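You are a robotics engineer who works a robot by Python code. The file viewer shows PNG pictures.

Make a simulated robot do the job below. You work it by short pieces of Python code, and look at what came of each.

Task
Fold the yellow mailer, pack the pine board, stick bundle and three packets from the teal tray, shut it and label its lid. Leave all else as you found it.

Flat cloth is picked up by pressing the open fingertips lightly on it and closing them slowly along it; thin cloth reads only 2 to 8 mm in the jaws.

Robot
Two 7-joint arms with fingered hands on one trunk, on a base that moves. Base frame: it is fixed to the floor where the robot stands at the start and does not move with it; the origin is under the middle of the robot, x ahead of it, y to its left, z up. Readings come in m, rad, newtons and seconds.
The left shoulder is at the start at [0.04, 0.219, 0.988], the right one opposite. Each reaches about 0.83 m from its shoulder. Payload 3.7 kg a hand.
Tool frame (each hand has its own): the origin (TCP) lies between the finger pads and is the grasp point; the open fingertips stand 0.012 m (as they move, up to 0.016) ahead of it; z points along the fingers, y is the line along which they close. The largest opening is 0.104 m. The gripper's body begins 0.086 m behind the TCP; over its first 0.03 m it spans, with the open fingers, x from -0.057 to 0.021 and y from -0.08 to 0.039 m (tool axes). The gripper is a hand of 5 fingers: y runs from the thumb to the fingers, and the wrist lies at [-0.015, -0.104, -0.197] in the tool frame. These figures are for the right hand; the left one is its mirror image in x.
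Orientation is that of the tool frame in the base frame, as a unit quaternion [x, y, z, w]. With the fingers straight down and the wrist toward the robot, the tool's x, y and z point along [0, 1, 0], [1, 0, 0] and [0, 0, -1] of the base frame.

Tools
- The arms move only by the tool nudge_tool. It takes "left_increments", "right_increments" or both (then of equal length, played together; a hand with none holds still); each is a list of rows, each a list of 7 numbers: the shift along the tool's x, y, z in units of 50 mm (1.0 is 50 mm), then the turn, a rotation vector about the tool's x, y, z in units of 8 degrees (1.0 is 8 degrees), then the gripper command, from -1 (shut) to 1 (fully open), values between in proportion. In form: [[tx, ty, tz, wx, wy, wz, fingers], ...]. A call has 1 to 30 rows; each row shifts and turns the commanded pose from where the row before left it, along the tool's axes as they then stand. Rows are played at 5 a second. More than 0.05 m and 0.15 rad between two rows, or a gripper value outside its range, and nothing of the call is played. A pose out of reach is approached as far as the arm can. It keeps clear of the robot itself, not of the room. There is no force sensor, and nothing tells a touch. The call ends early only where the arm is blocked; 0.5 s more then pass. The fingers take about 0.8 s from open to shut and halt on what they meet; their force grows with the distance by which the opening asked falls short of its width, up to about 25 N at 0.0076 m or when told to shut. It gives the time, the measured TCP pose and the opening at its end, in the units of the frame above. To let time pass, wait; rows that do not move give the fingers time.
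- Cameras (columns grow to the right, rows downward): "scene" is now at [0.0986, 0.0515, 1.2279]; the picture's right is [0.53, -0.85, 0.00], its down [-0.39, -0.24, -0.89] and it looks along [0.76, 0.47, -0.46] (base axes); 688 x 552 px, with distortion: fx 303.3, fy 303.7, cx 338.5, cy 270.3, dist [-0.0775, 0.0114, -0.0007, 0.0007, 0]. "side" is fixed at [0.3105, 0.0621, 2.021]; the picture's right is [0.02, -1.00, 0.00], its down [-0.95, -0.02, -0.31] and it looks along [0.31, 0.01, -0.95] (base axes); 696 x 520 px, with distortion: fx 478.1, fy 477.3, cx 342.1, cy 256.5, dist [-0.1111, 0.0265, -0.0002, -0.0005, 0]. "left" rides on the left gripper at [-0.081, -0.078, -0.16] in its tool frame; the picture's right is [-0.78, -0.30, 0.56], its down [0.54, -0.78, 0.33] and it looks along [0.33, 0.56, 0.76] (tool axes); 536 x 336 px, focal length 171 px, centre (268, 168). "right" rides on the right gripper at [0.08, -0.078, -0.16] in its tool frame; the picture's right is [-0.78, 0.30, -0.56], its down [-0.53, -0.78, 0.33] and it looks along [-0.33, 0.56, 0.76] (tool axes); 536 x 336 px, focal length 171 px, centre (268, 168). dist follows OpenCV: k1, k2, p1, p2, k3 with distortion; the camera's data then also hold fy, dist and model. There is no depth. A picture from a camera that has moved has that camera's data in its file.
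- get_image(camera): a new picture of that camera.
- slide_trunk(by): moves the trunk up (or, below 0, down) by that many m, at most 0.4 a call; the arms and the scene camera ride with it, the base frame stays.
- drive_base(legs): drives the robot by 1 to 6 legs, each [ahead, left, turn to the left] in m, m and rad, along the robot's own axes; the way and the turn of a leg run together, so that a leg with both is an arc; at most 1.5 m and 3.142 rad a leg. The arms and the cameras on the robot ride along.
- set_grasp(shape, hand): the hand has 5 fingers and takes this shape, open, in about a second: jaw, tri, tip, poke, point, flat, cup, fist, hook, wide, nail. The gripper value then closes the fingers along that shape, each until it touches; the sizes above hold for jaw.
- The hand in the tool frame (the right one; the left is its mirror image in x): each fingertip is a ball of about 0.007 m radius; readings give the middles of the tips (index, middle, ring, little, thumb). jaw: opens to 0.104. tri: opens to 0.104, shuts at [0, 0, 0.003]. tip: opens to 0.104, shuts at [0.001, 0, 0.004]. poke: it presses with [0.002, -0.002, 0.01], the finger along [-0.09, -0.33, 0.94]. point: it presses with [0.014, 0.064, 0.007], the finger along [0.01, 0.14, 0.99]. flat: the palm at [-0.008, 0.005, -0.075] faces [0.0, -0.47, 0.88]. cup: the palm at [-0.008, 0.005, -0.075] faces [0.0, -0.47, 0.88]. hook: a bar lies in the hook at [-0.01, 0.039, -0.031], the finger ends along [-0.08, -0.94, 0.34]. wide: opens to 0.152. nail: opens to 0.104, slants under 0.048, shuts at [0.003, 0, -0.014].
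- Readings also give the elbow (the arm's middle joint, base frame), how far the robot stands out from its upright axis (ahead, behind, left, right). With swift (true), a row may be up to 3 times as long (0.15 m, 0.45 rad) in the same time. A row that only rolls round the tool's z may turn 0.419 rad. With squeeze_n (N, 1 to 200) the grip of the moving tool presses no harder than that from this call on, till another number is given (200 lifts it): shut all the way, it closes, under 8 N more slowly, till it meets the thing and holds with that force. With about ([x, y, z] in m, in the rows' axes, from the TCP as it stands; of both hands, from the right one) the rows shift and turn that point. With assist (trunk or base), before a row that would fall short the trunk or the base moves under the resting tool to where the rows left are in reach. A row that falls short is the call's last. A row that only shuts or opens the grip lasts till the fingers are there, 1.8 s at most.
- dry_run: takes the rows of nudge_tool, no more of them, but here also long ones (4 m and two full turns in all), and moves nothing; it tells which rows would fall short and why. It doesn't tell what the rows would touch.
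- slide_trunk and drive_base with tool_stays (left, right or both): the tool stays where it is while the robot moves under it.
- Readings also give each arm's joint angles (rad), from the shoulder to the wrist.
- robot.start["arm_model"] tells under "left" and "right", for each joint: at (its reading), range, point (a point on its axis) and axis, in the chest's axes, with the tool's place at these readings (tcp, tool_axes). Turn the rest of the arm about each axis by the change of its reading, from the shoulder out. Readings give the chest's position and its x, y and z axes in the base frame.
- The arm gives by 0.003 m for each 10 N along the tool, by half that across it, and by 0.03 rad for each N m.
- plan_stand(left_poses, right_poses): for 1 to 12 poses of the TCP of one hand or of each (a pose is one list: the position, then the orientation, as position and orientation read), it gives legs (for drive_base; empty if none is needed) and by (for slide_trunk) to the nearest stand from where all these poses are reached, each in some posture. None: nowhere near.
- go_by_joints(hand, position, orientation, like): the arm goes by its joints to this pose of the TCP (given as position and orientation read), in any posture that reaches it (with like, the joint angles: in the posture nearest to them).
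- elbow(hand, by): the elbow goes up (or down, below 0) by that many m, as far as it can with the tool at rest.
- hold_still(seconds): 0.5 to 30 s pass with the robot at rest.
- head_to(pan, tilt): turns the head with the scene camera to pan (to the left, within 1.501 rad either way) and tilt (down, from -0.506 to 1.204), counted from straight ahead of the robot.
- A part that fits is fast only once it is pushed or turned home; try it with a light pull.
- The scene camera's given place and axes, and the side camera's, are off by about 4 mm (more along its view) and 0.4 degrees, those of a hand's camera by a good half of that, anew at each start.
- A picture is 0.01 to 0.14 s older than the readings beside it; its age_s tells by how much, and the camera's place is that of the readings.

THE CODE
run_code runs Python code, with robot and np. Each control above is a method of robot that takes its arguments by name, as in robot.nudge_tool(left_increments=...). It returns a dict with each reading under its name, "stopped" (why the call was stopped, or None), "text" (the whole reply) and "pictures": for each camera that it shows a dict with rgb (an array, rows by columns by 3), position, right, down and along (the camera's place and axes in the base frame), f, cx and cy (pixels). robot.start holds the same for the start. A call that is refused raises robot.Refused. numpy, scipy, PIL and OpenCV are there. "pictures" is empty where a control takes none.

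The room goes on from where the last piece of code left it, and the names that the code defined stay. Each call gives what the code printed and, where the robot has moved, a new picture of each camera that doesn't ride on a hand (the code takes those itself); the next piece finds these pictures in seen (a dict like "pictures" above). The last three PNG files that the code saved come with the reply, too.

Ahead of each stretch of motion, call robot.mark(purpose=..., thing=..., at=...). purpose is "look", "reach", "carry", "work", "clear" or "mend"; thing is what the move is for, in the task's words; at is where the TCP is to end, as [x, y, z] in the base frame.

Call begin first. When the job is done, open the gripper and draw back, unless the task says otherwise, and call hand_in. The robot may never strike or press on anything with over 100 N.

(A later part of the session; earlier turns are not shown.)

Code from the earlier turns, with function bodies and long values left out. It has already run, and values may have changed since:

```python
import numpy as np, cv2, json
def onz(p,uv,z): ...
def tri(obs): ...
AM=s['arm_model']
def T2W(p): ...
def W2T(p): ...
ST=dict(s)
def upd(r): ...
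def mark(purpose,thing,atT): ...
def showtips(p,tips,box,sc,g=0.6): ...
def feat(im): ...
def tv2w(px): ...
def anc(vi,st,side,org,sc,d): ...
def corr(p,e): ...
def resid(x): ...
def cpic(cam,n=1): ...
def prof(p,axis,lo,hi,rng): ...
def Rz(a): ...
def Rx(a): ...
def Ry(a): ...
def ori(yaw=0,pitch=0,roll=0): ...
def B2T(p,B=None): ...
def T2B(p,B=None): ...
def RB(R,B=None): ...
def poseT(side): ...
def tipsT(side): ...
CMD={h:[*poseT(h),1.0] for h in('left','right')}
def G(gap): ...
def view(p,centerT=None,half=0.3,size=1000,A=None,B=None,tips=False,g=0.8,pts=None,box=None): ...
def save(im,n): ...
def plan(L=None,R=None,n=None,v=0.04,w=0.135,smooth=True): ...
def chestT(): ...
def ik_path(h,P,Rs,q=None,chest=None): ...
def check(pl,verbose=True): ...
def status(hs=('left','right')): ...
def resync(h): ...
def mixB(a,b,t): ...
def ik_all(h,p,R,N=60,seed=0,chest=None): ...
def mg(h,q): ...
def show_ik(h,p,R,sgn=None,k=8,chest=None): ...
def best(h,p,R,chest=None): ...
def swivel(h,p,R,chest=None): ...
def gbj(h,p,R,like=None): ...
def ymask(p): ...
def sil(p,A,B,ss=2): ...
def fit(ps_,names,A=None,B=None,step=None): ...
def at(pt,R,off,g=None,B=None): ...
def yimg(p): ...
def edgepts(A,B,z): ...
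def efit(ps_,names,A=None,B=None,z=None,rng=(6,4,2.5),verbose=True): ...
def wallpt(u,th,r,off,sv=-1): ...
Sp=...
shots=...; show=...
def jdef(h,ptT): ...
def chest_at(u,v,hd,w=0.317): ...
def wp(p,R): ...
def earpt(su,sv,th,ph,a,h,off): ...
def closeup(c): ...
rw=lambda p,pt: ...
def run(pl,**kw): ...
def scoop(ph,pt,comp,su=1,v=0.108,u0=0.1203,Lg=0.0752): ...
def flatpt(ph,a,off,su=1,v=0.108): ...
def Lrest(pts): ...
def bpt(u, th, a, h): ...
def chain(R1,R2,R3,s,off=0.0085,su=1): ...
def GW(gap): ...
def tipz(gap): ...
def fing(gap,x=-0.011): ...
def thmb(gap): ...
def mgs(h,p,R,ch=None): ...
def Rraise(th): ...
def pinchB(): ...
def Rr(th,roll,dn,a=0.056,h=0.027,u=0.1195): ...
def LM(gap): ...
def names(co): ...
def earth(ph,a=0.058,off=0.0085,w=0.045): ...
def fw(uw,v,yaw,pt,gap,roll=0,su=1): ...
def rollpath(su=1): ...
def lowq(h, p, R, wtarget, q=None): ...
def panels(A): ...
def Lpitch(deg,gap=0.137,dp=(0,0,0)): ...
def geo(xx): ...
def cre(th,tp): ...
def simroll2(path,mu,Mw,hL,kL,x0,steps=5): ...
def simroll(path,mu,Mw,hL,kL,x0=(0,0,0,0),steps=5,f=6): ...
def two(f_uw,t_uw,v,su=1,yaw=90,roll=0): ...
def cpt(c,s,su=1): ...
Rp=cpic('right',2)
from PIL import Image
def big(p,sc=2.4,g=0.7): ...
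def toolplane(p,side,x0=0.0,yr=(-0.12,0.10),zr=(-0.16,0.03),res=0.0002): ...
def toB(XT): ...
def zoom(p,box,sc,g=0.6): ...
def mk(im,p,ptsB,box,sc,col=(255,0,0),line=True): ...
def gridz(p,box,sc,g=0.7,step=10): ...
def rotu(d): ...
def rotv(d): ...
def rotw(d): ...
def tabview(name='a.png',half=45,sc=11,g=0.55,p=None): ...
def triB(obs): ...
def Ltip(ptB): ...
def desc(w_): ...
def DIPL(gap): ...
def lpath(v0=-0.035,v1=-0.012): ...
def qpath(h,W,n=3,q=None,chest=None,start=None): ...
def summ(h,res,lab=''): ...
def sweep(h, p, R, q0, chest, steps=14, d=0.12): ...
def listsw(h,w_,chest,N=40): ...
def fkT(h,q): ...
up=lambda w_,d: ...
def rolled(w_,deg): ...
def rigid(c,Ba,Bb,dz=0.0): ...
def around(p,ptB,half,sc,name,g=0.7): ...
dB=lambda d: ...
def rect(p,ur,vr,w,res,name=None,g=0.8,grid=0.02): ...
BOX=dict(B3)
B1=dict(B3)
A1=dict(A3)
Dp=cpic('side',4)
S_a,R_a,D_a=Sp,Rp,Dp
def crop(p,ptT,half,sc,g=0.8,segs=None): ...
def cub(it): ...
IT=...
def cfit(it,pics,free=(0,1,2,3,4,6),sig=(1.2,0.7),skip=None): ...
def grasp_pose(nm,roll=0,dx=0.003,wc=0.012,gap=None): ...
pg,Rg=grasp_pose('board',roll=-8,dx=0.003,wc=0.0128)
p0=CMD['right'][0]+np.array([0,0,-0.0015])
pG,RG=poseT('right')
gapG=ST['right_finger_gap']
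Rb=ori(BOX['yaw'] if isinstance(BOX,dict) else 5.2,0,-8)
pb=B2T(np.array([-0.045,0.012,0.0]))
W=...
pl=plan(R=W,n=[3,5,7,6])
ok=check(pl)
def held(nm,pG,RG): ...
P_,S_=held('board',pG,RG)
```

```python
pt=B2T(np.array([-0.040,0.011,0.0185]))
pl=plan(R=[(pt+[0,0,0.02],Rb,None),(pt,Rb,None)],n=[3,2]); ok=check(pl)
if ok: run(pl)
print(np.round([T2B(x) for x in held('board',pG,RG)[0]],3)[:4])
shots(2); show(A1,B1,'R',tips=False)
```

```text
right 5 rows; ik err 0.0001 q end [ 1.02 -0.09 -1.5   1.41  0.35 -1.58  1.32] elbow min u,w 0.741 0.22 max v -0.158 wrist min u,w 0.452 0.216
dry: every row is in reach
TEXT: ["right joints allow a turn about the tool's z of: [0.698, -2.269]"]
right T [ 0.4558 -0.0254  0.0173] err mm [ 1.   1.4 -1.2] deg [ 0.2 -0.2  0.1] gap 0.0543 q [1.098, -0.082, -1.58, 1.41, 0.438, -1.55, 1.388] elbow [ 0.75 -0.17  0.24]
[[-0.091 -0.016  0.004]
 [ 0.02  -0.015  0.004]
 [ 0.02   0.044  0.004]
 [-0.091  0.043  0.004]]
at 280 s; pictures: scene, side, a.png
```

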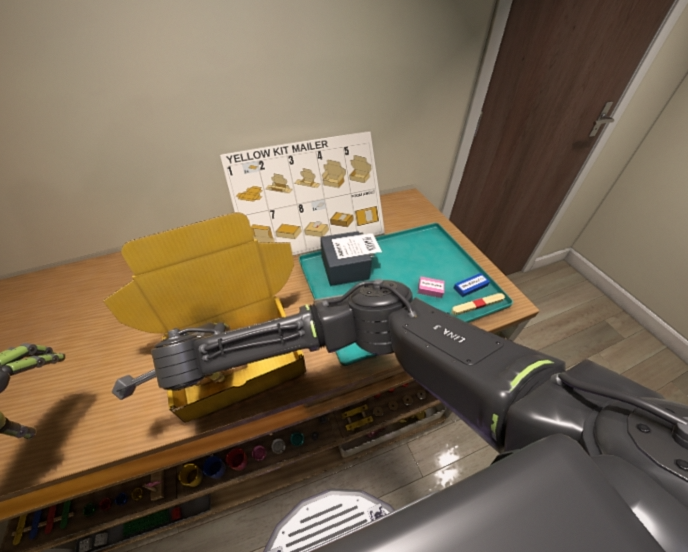

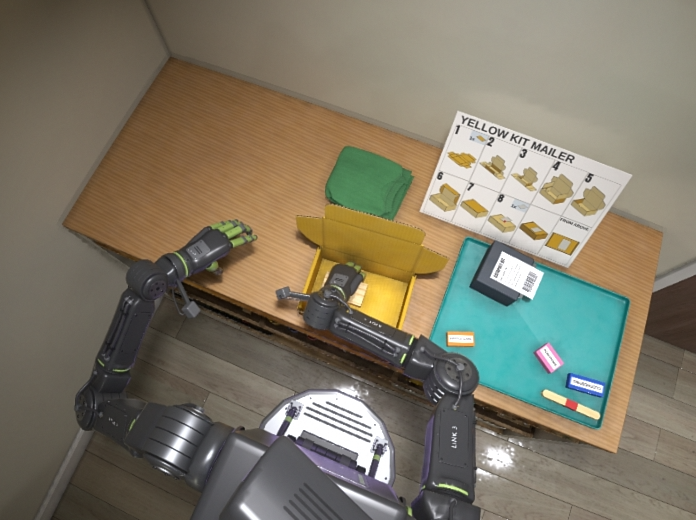

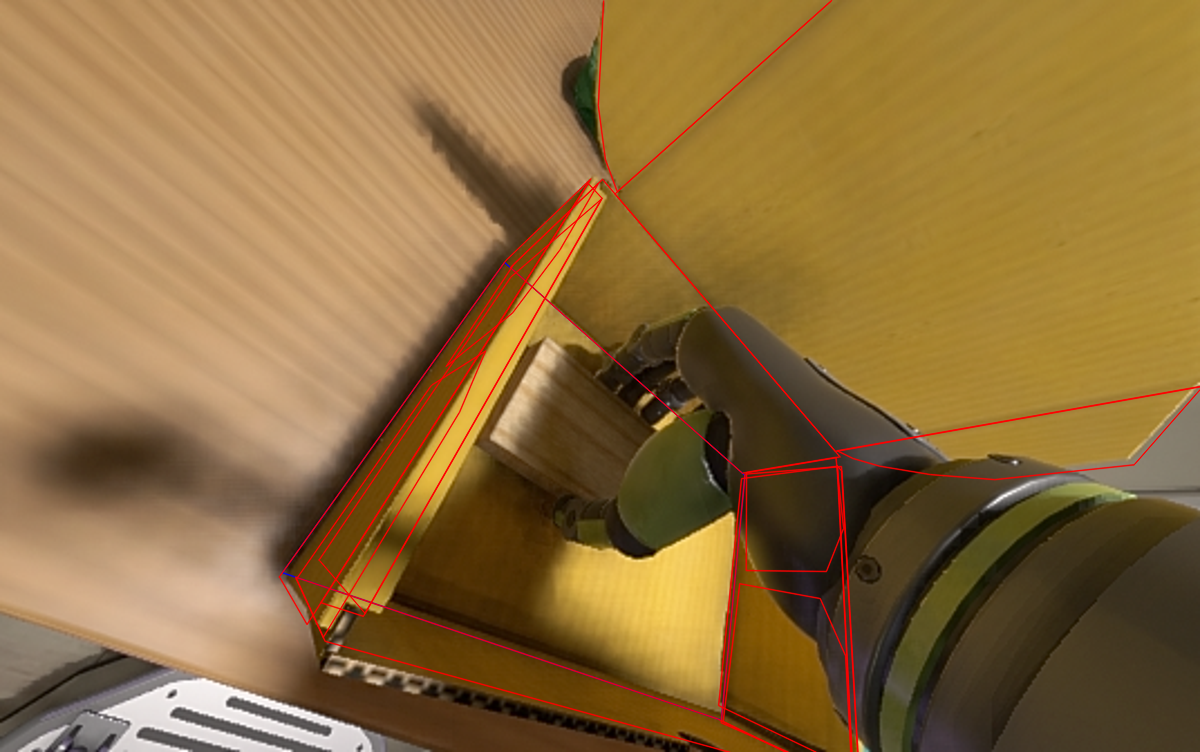

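```python
pt2=pt+[0,0,-0.0008]
ps,Rs_=grasp_pose('sticks',roll=-8,dx=-0.011,wc=0.0125); print(ps)
mark('clear','pine board',pt+[0,-0.005,0.1])
pl=plan(R=[(pt2,Rb,G(0.069))],n=[1]); run(pl)
print(ST['right_finger_gap'])
assert ST['right_finger_gap']>0.063
mark('reach','stick bundle',ps)
W=[(pt+[0,-0.004,0.05],Rb,G(0.069)),(pt+[0.02,-0.015,0.10],Rb,G(0.06)),(np.array([0.70,-0.06,0.125]),ori(3,0,-8),G(0.04)),(np.array([1.0,-0.08,0.10]),Rs_,G(0.028)),(ps+[0,0,0.04],Rs_,G(0.028))]
pl=plan(R=W,n=[2,2,5,7,4]); ok=check(pl)
if ok: run(pl)
shots(3)
save(np.hstack([crop(p,[1.075,-0.075,0.01],70,5,segs=cub(IT['sticks'])[1]+cub(IT['blue'])[1]) for p in (Rp,Sp)]),'a.png')
rect(Rp,(0.96,1.18),(-0.14,0.02),0.016,0.0002,'b.png',grid=0.01)
```

```text
[ 1.08556371 -0.0829042   0.01987349]
TEXT: ["right joints allow a turn about the tool's z of: [0.698, -2.269]"]
right T [ 0.4575 -0.0267  0.0174] err mm [ 2.8 -0.  -0.3] deg [ 0.2 -0.1  0.2] gap 0.0709 q [1.098, -0.086, -1.58, 1.407, 0.436, -1.548, 1.388] elbow [ 0.75 -0.17  0.24]
0.0709
right 21 rows; ik err 0.0002 q end [ 0.94  1.64 -1.39  1.84  0.98 -0.58  0.57] elbow min u,w 0.742 0.237 max v -0.148 wrist min u,w 0.452 0.215
dry: every row is in reach
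TEXT: ["right joints allow a turn about the tool's z of: [2.618, 0.0]"]
right T [ 1.0853 -0.0839  0.0571] err mm [-0.3 -1.  -2.8] deg [ 0.   0.2 -0.1] gap 0.0281 q [1.119, 1.634, -1.564, 1.841, 0.972, -0.586, 0.567] elbow [ 1.11 -0.45  0.38]
at 286 s; pictures: scene, side, a.png, b.png
```

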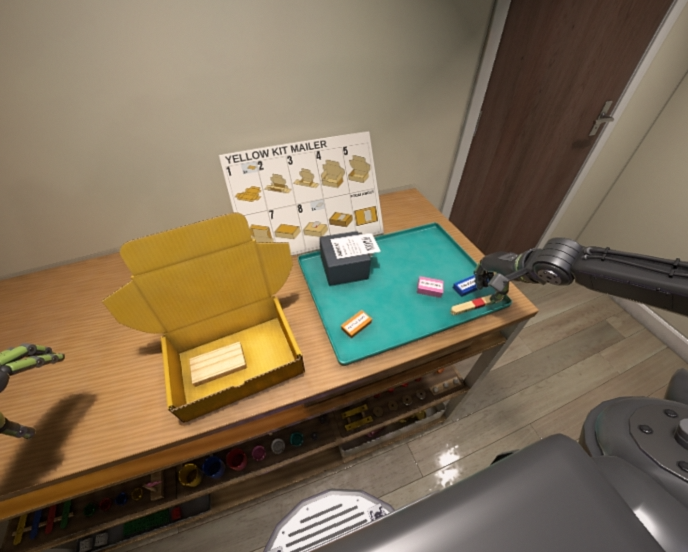

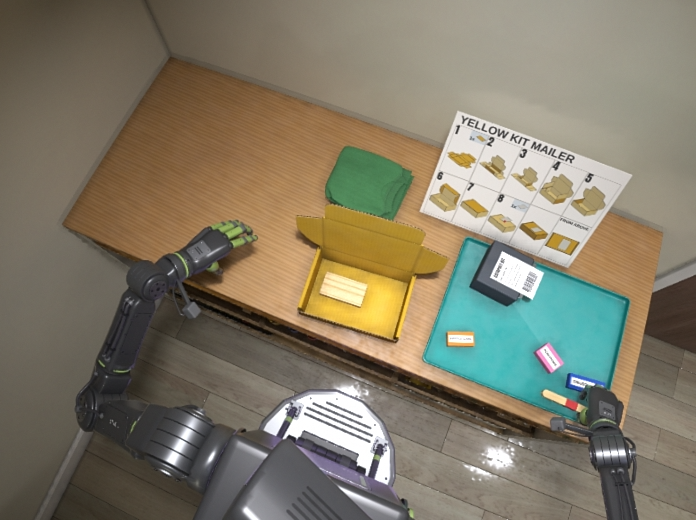

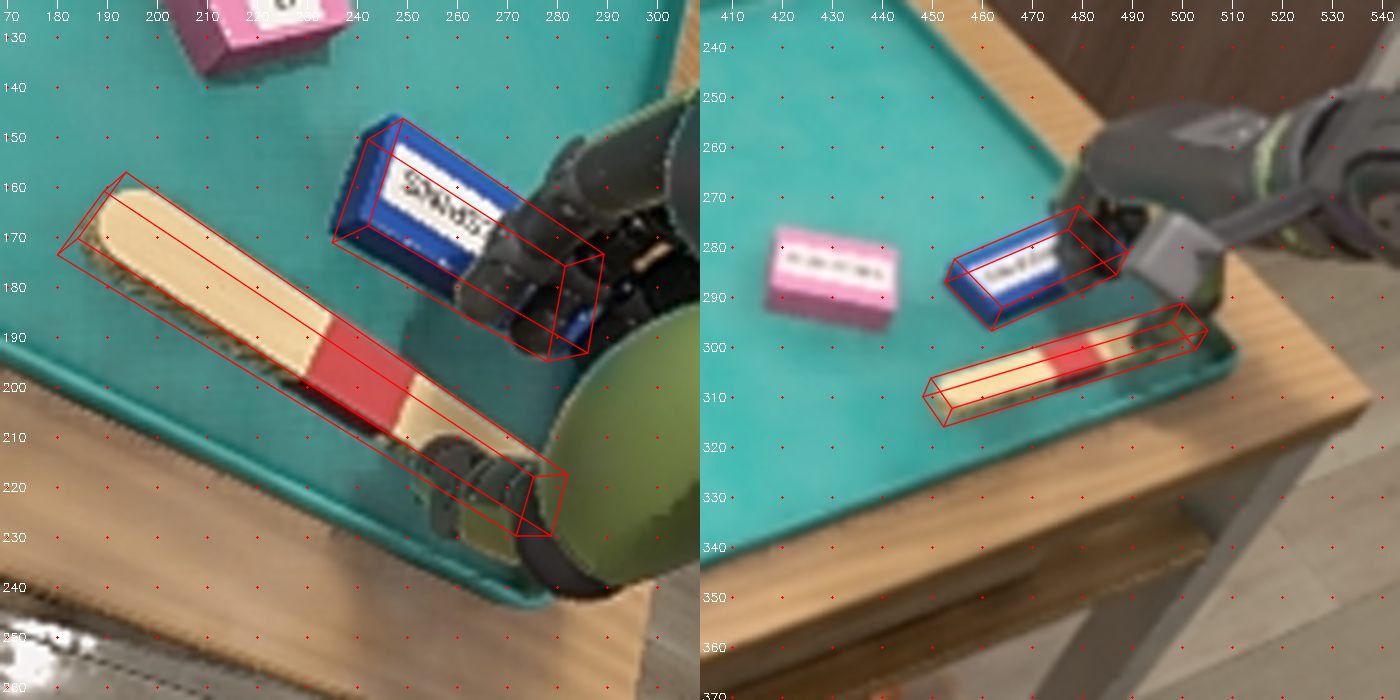

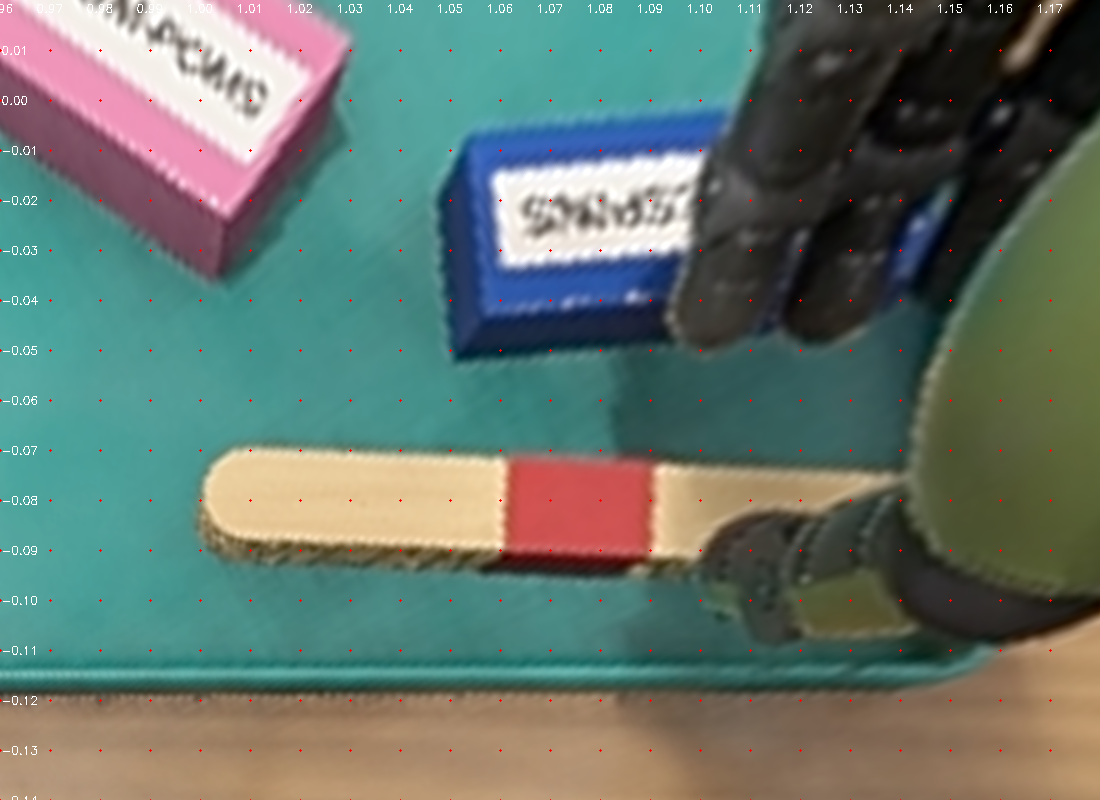

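```python
IT['sticks']=[1.076,-0.0812,-2.0,0.151,0.0185,0.003,0.0155]
tp=tipsT('right'); pm,_=poseT('right'); print(np.round(tp-pm,4))
wt=0.0112-(tp[0,2]-pm[2])+0.002
ps=np.array([1.0856,-0.0805,wt]); print(ps)
pl=plan(R=[(ps+[0,0,0.012],Rs_,G(0.028)),(ps,Rs_,G(0.028))],n=[2,2]); run(pl)
print(np.round(tipsT('right'),4))
shots(2)
save(np.hstack([crop(p,[1.085,-0.08,0.01],50,6) for p in (Rp,Sp)]),'a.png')
```

```text
[[-0.005   0.0211 -0.0048]
 [ 0.0118  0.0207 -0.0027]
 [ 0.0272  0.0207  0.004 ]
 [ 0.0416  0.0222  0.0174]
 [-0.0007 -0.0221 -0.0036]]
[ 1.0856     -0.0805      0.01804562]
TEXT: ["right joints allow a turn about the tool's z of: [2.793, 0.0]"]
right T [ 1.0854 -0.0785  0.0208] err mm [-0.2  2.   2.8] deg [ 0.7 -0.   0.1] gap 0.0284 q [1.056, 1.566, -1.607, 1.768, 0.833, -0.49, 0.7] elbow [ 1.11 -0.43  0.37]
[[ 1.0803 -0.0574  0.0162]
 [ 1.0972 -0.0577  0.0184]
 [ 1.1125 -0.0578  0.0252]
 [ 1.1268 -0.0564  0.0386]
 [ 1.0847 -0.1006  0.0169]]
at 288 s; pictures: scene, side, a.png
```

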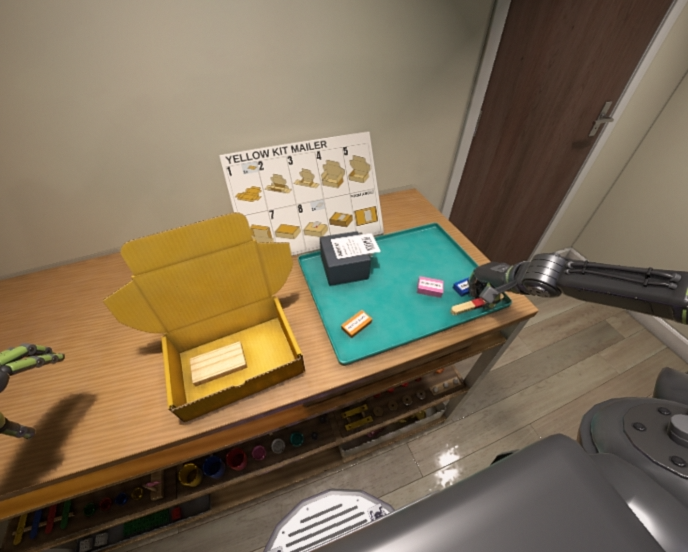

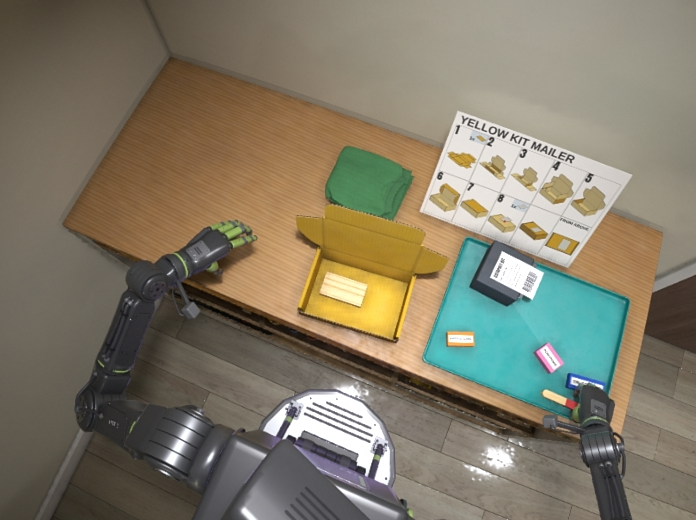

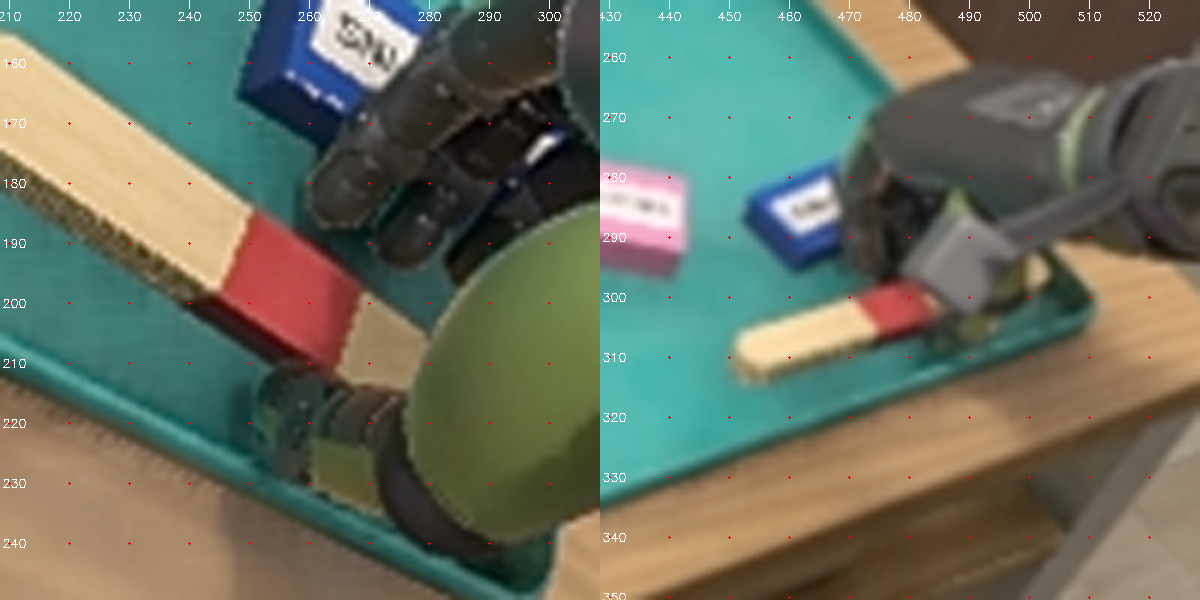

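```python
ps=np.array([1.0856,-0.082,0.0135])
pl=plan(R=[(ps,Rs_,G(0.028))],n=[1]); run(pl)
tp=tipsT('right'); print(np.round(tp,4))
if tp[0,2]<0.0132 and tp[4,2]<0.0142:
    mark('carry','stick bundle',B2T(np.array([0.032,-0.037,0.017])))
    pl=plan(R=[(ps,Rs_,G(0.005))],n=[1]); run(pl,squeeze_n=10)
    print(np.round(tipsT('right'),4))
    pG,RG=poseT('right')
shots(2)
save(np.hstack([crop(p,[1.085,-0.08,0.01],50,6,segs=cub(IT['sticks'])[1]) for p in (Rp,Sp)]),'a.png')
```

```text
TEXT: ["right joints allow a turn about the tool's z of: [2.793, 0.0]"]
right T [ 1.0841 -0.0787  0.02  ] err mm [-1.5  3.3  6.5] deg [ 1.3  0.  -0.1] gap 0.0288 q [1.049, 1.566, -1.611, 1.77, 0.801, -0.48, 0.73] elbow [ 1.11 -0.43  0.37]
[[ 1.0791 -0.0575  0.0156]
 [ 1.096  -0.0579  0.0178]
 [ 1.1113 -0.0581  0.0246]
 [ 1.1256 -0.0569  0.038 ]
 [ 1.0834 -0.1007  0.0159]]
at 288 s; pictures: scene, side, a.png
```

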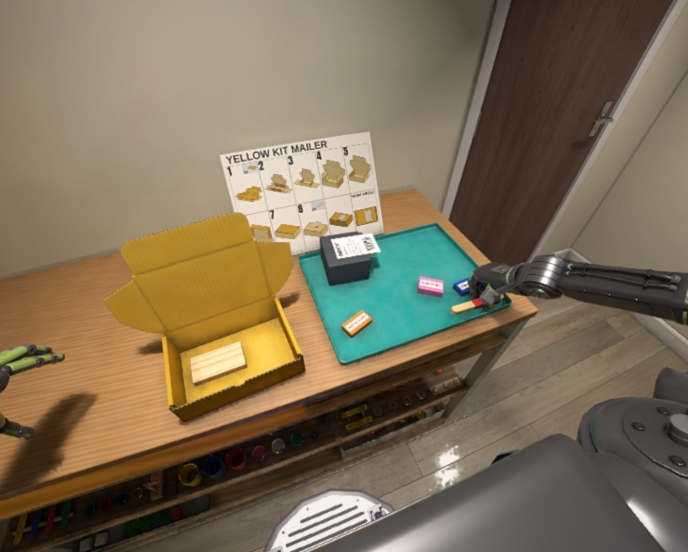

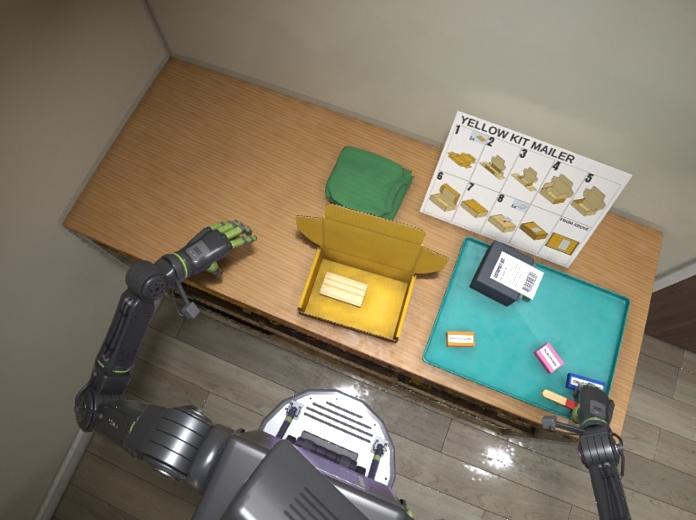

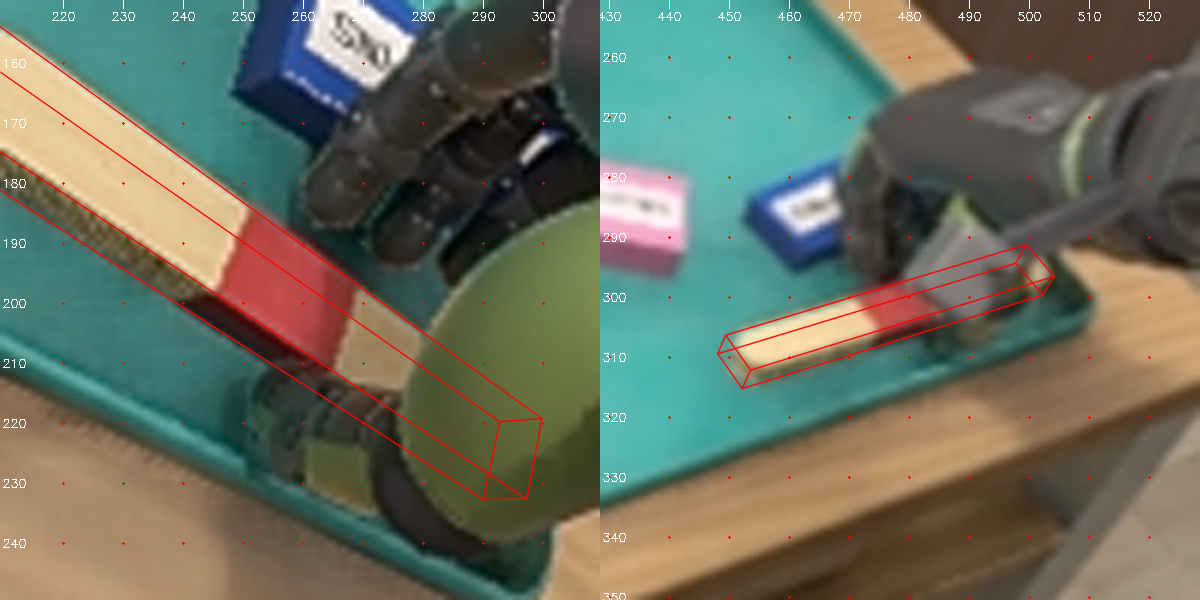

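```python
ps=np.array([1.0856,-0.078,0.0145])
pl=plan(R=[(ps,Rs_,G(0.022))],n=[1]); run(pl,squeeze_n=10)
tp=tipsT('right'); print(np.round(tp,4))
shots(2)
save(np.hstack([crop(p,[1.085,-0.08,0.01],50,6) for p in (Rp,Sp)]),'a.png')
```

```text
TEXT: ["right joints allow a turn about the tool's z of: [2.793, 0.0]"]
right T [ 1.0851 -0.0756  0.02  ] err mm [-0.5  2.4  5.5] deg [ 1.1 -0.2  0.1] gap 0.0264 q [1.051, 1.555, -1.606, 1.761, 0.813, -0.485, 0.716] elbow [ 1.11 -0.43  0.37]
[[ 1.081  -0.0586  0.0162]
 [ 1.097  -0.0595  0.02  ]
 [ 1.1122 -0.0583  0.0237]
 [ 1.1267 -0.0569  0.0386]
 [ 1.0839 -0.0886  0.0189]]
at 289 s; pictures: scene, side, a.png
```

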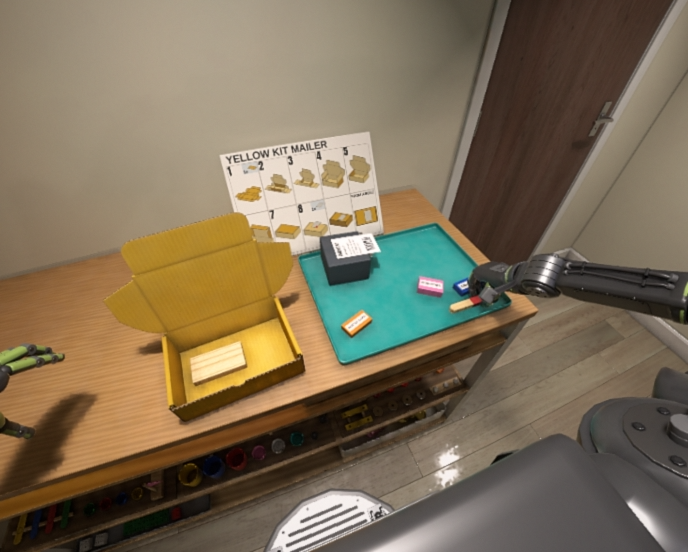

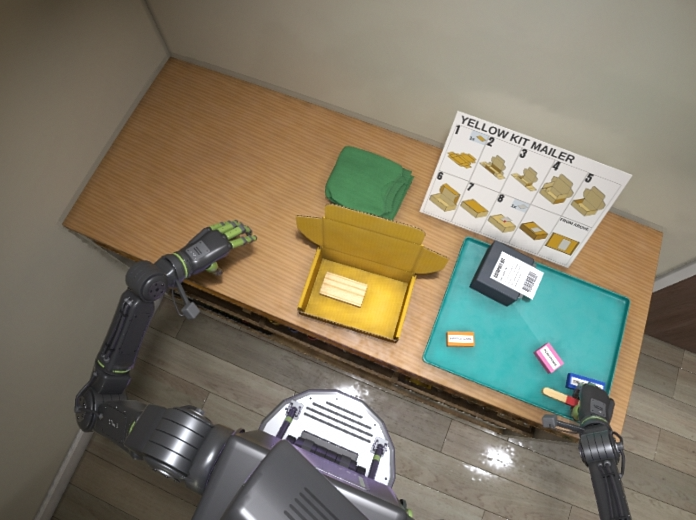

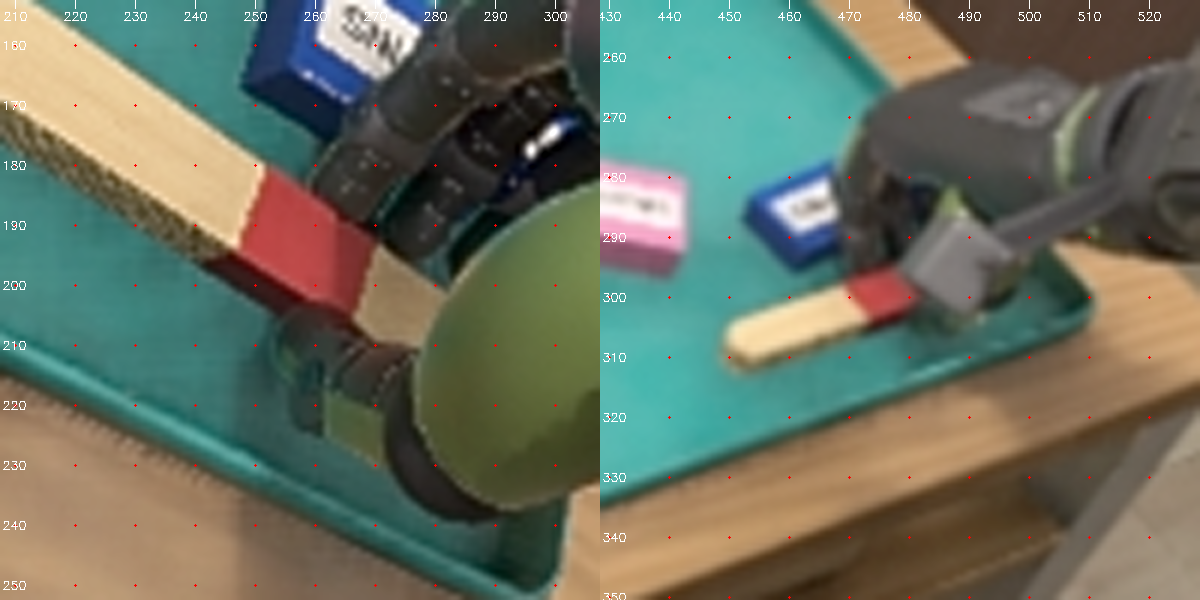

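```python
print(AM['right']['range'])
print(run.last['text'])
R_b=cpic('right',4)
save(gridz(R_b,(170,110,310,260),7),'a.png')
save(gridz(R_a,(260,250,340,336),10),'b.png')
```

```text
[[-1.15192, 2.96706], [-0.40143, 2.56563], [-2.56563, 2.56563], [0.03491, 2.51327], [-2.86234, 2.86234], [-2.00713, 2.00713], [-3.00197, 3.00197]]
clock: 288.8
left_position: [0.6553, 0.3137, 0.9903]
left_orientation: [0.913, 0.36, 0.07, 0.179]
left_finger_gap: 0.0944
left_shape: wide
left_fingertips: [[-0.0069, 0.0568, 0.0034], [0.0109, 0.0565, 0.0041], [0.0272, 0.057, -0.0003], [0.0438, 0.0566, -0.0182], [-0.0001, -0.058, 0.0022]]
left_joint angles: [-0.297, 0.833, 0.531, 2.122, 1.328, -1.03, -0.351]
left_elbow: [0.3026, 0.558, 1.0224]
right_position: [0.3338, -0.4997, 0.86]
right_orientation: [0.836, 0.544, -0.054, 0.047]
right_finger_gap: 0.0264
right_shape: jaw
right_fingertips: [[0.0053, 0.0168, 0.0034], [-0.0111, 0.0166, 0.0019], [-0.0266, 0.0184, 0.0004], [-0.043, 0.0207, -0.0122], [0.0008, -0.013, 0.0007]]
right_joint angles: [1.051, 1.555, -1.606, 1.761, 0.813, -0.485, 0.716]
right_elbow: [-0.0033, -0.3914, 1.2089]
right joints allow a turn about the tool's z of: [2.793, 0.0]
trunk travel left (down, up): [-0.458, 0.013]
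robot x, y, heading: [0.1388, 0.132, -0.379]
stands out: [0.483, 0.301, 0.533, 0.592]
chest position: [0.1364, 0.1314, 1.2203]
chest axes: [[0.9292, -0.3696, 0.0006], [0.3696, 0.9292, -0.0008], [-0.0003, 0.001, 1.0]]
head pan, tilt: [-0.349, 0.799]
at 289 s; pictures: a.png, b.png
```

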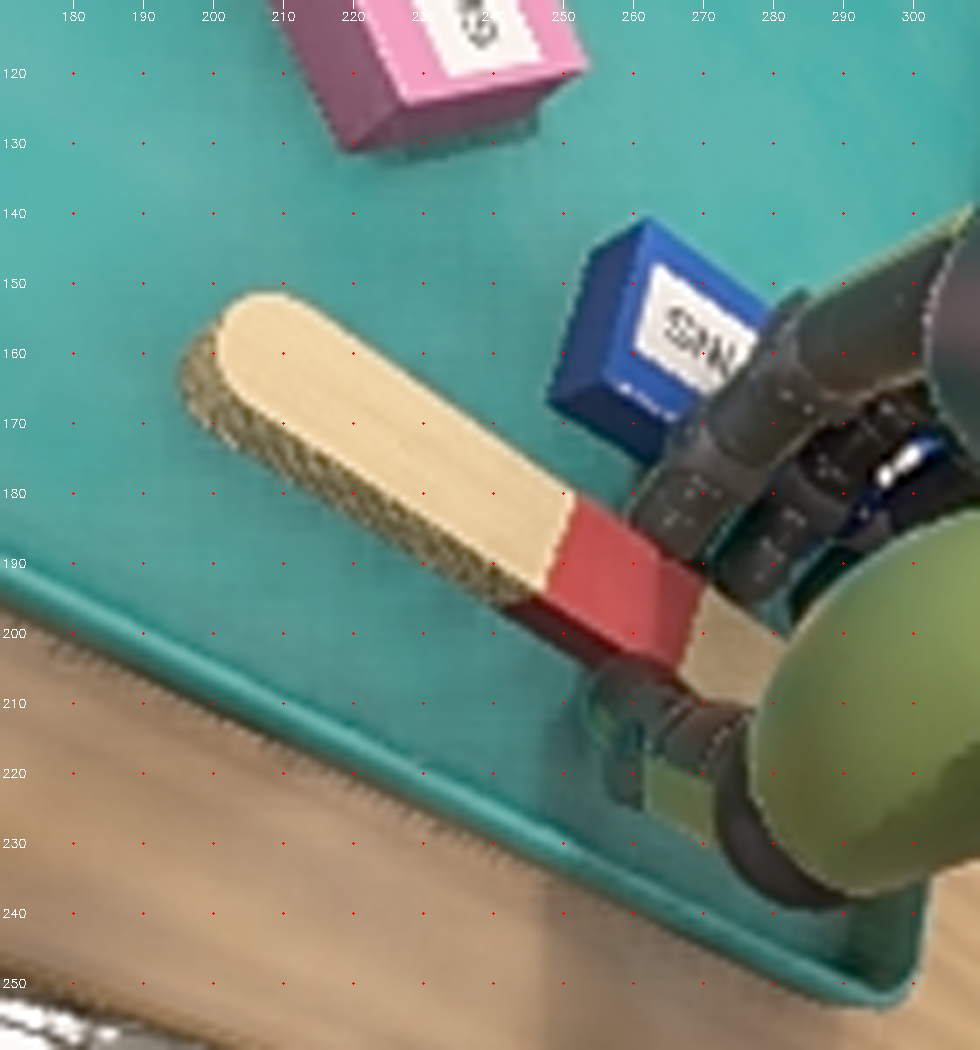

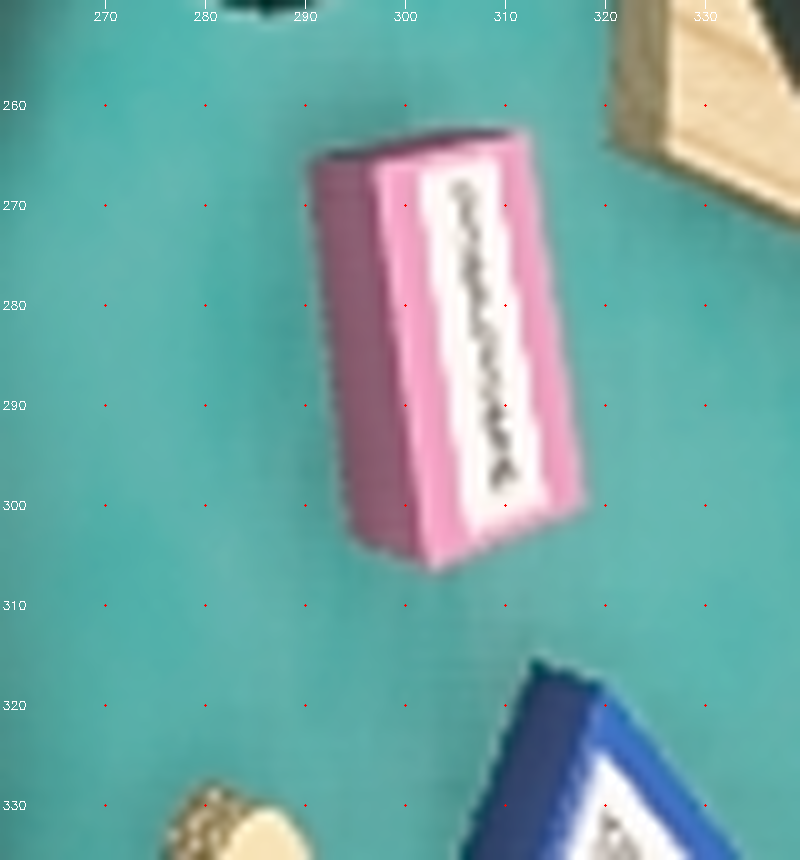

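```python
for nm,a,b in (('pink front bottom',(294.5,303.8),(218.0,131.3)),('pink front top',(302.5,306.6),(227.3,124.6)),('pink right top',(318.2,300),(254,119)),('blue back-left top',(320,318),(262.3,140.3)),('blue back-left bottom',(313,315.2),(254.5,145.8))):
    X,e=tri([(R_a,np.array(a)),(R_b,np.array(b))]); print(nm,np.round(W2T(X),4),e)
# bundle band corners on planes
for w_ in (0.014,0.018,0.022):
    print(w_,[np.round(W2T(onz(R_b,np.array([uv]),0.84+w_)[0]),4)[:2] for uv in ((252,179.7),(247,194),(270.3,191.5),(266.3,206))])
for w_ in (0.003,0.006,0.009):
    print('bottom',w_,np.round(W2T(onz(R_b,np.array([(241,196.3)]),0.84+w_)[0]),4))
tp=tipsT('right'); save(view(R_b,box=(220,150,310,240),tips=True,size=900),'a.png')
```

```text
pink front bottom [ 1.0045 -0.0301  0.0059] [array([ 0.3, -0.1]), array([-0.4,  0.3])]
pink front top [ 1.0059 -0.0295  0.0244] [array([ 0.2, -0. ]), array([-0.3,  0.2])]
pink right top [1.0295 0.0045 0.0251] [array([0.4, 0. ]), array([-0.5,  0.2])]
blue back-left top [ 1.0523 -0.0111  0.0221] [array([0.4, 0. ]), array([-0.5,  0.2])]
blue back-left bottom [ 1.0543 -0.0096  0.0032] [array([ 0.4, -0. ]), array([-0.4,  0.2])]
0.014 [array([ 1.0633, -0.0612]), array([ 1.0637, -0.0799]), array([ 1.0933, -0.0602]), array([ 1.0936, -0.0797])]
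0.018 [array([ 1.0611, -0.0637]), array([ 1.0615, -0.0818]), array([ 1.0903, -0.0626]), array([ 1.0906, -0.0816])]
0.022 [array([ 1.0589, -0.0661]), array([ 1.0592, -0.0838]), array([ 1.0873, -0.0651]), array([ 1.0876, -0.0836])]
bottom 0.003 [ 1.0635 -0.0809  0.003 ]
bottom 0.006 [ 1.062  -0.0822  0.006 ]
bottom 0.009 [ 1.0604 -0.0836  0.009 ]
at 289 s; pictures: a.png
```

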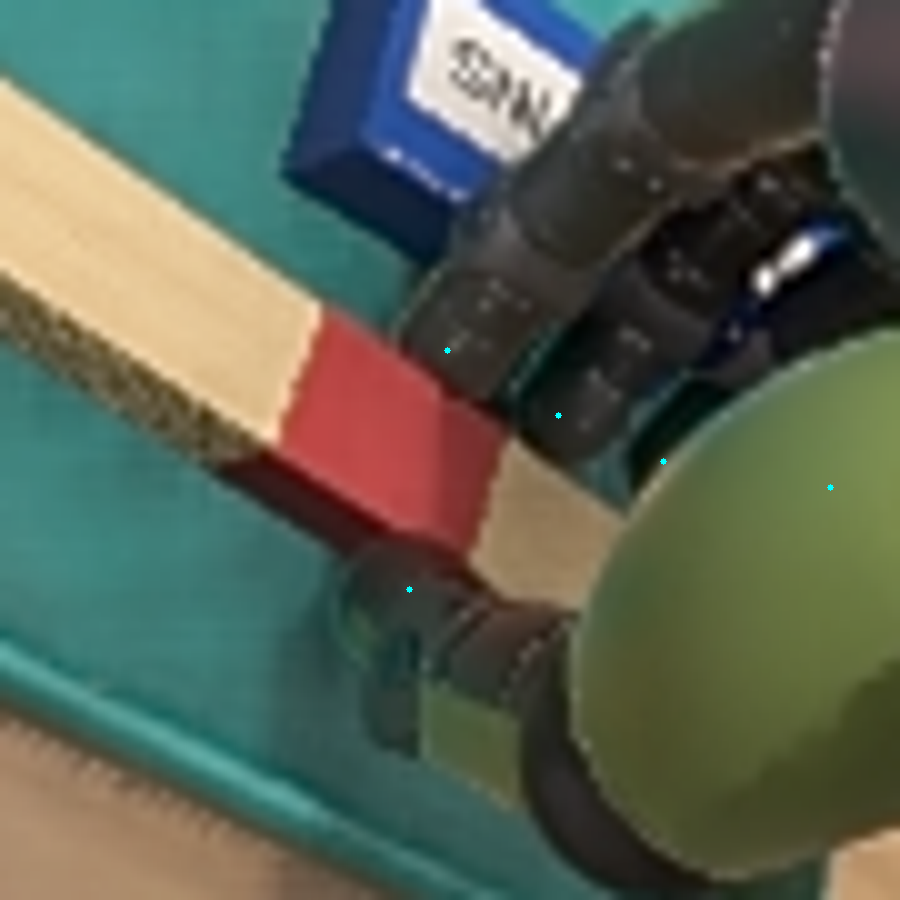

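```python
mark('carry','stick bundle',B2T(np.array([0.032,-0.037,0.02])))
ps=np.array([1.0853,-0.0762,0.0185])
pl=plan(R=[(ps,Rs_,G(0.012)),(ps,Rs_,G(0.004))],n=[1,1]); run(pl,squeeze_n=10)
print(np.round(tipsT('right'),4)); pG,RG=poseT('right')
pl=plan(R=[(ps+[0,0,0.012],Rs_,None),(ps+[-0.012,0,0.05],Rs_,None)],n=[2,2]); run(pl)
print(ST['right_fingertips'])
shots(2)
IT['sticks']=[1.0745,-0.0742,0.5,0.151,0.0185,0.008,0.0205]
P_,S_=held('sticks',pG,RG)
save(np.hstack([crop(p,P_.mean(0),70,5,segs=S_) for p in (Rp,Sp)]),'a.png')
```

```text
TEXT: ["right joints allow a turn about the tool's z of: [2.793, 0.0]"]
right T [ 1.0861 -0.0747  0.0202] err mm [0.8 1.5 1.7] deg [ 0.7 -0.  -0. ] gap 0.0213 q [1.056, 1.553, -1.602, 1.759, 0.838, -0.497, 0.695] elbow [ 1.11 -0.43  0.37]
[[ 1.0809 -0.0583  0.0162]
 [ 1.0981 -0.0588  0.0195]
 [ 1.1134 -0.0629  0.024 ]
 [ 1.128  -0.0613  0.0386]
 [ 1.0846 -0.0879  0.0179]]
TEXT: ["right joints allow a turn about the tool's z of: [2.618, -0.175]"]
right T [ 1.0736 -0.0752  0.0674] err mm [ 0.3  1.  -1.1] deg [-0.   0.2  0. ] gap 0.0196 q [1.112, 1.616, -1.515, 1.868, 0.965, -0.644, 0.59] elbow [ 1.11 -0.45  0.38]
[[0.0059, 0.0158, 0.0033], [-0.0108, 0.0156, 0.0032], [-0.0272, 0.0121, 0.0001], [-0.0428, 0.0135, -0.0122], [0.0017, -0.0146, 0.0024]]
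at 291 s; pictures: scene, side, a.png
```

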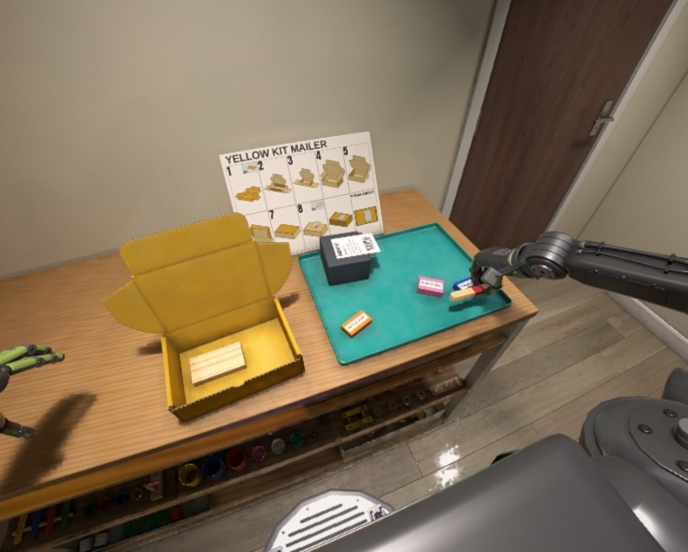

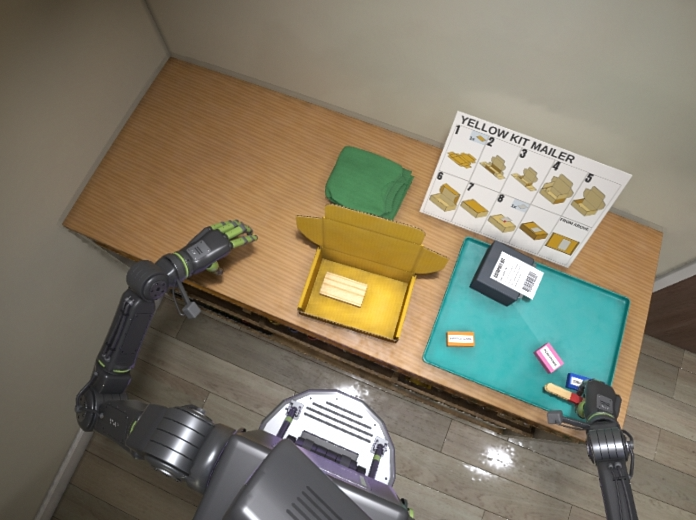

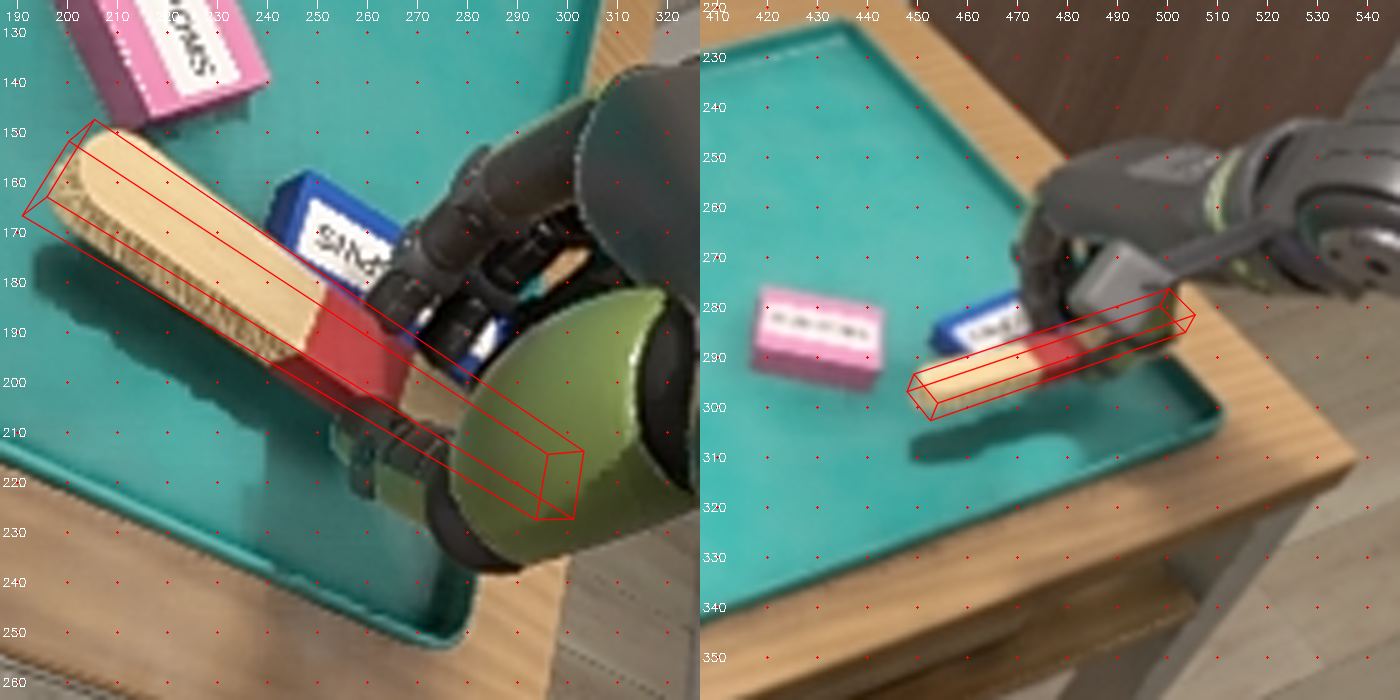

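```python
c=B2T(np.array([-0.038,0.013,0]))
bd=cfit([c[0],c[1],5.2,0.111,0.059,0.003,0.02],(Sp,Dp),free=(0,1,2))
print(np.round(bd,4),np.round([T2B(x) for x in cub(bd)[0][:4]],3))
Rb2=ori(5.2,-4,-8)
pt=B2T(np.array([0.034,-0.037,0.0172]))
W=[(np.array([0.98,-0.075,0.11]),ori(0,0,-8),None),(np.array([0.68,-0.065,0.125]),ori(4,-2,-8),None),(pt+[0.004,0.004,0.095],Rb2,None),(pt+[0,0.001,0.02],Rb2,None),(pt,Rb2,None)]
pl=plan(R=W,n=[3,7,5,3,2]); ok=check(pl)
# clearance of the bundle over the right wall
P0=(cub(IT['sticks'])[0]-pG)@RG
for P,R_ in zip(pl['right']['P'],pl['right']['R']):
    X=np.array([T2B(x) for x in P0@R_.T+P])
    if X[:,0].min()<0.14: print(np.round([X[:,0].min(),X[:,0].max(),X[:,2].min()],3))
```

```text
[ 4.5610e-01 -2.6700e-02  4.1325e+00  1.1100e-01  5.9000e-02  3.0000e-03
  2.0000e-02] [[-0.095 -0.018  0.003]
 [ 0.016 -0.02   0.003]
 [ 0.017  0.039  0.003]
 [-0.094  0.041  0.003]]
right 20 rows; ik err 0.0002 q end [ 1.12  0.14 -1.63  1.73  0.53 -1.63  1.48] elbow min u,w 0.82 0.242 max v -0.146 wrist min u,w 0.528 0.221
dry: every row is in reach
[0.131 0.282 0.112]
[0.094 0.245 0.112]
[0.057 0.209 0.112]
[0.02  0.172 0.11 ]
[-0.013  0.138  0.107]
[-0.038  0.113  0.104]
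[-0.049  0.103  0.099]
[-0.051  0.1    0.08 ]
[-0.053  0.099  0.049]
[-0.053  0.098  0.024]
[-0.053  0.098  0.012]
[-0.053  0.098  0.004]
at 291 s; pictures: scene, side
```

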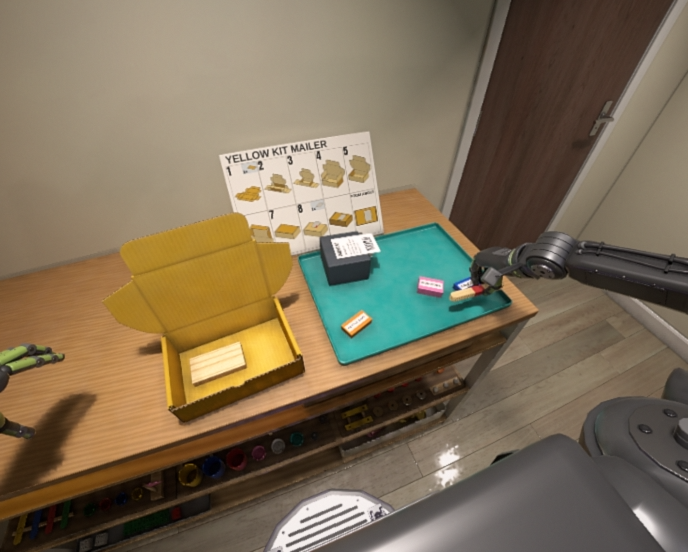

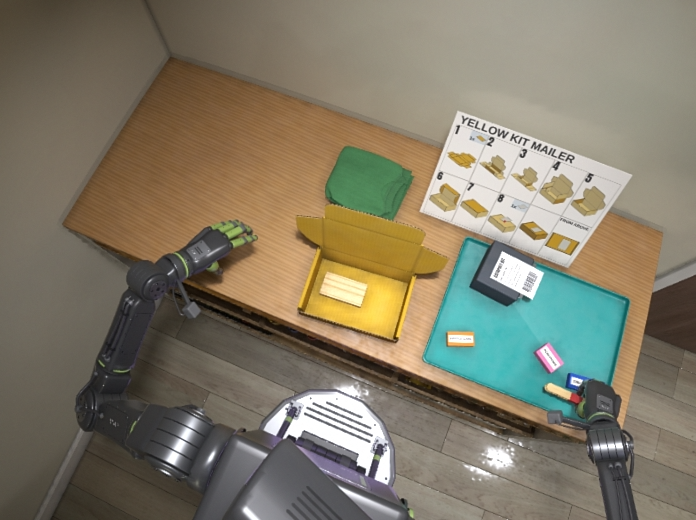

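```python
run(pl)
print(np.round([T2B(x) for x in held('sticks',pG,RG)[0]],3)[:4]); print(ST['right_fingertips'])
shots(2); show(A1,B1,'R',tips=False)
```

```text
TEXT: ["right joints allow a turn about the tool's z of: [1.745, -2.967]"]
right T [ 0.5312 -0.0637  0.0246] err mm [-1.6  4.1  7.4] deg [1.1 0.5 0. ] gap 0.0137 q [1.194, 0.155, -1.679, 1.756, 0.576, -1.593, 1.527] elbow [ 0.82 -0.16  0.26]
[[-0.054 -0.046  0.014]
 [ 0.097 -0.04   0.012]
 [ 0.096 -0.021  0.011]
 [-0.055 -0.027  0.013]]
[[0.006, 0.0066, 0.001], [-0.0106, 0.0106, 0.0026], [-0.0263, 0.0088, 0.0], [-0.0433, 0.0098, -0.0126], [0.0, -0.01, 0.0015]]
at 296 s; pictures: scene, side, a.png
```

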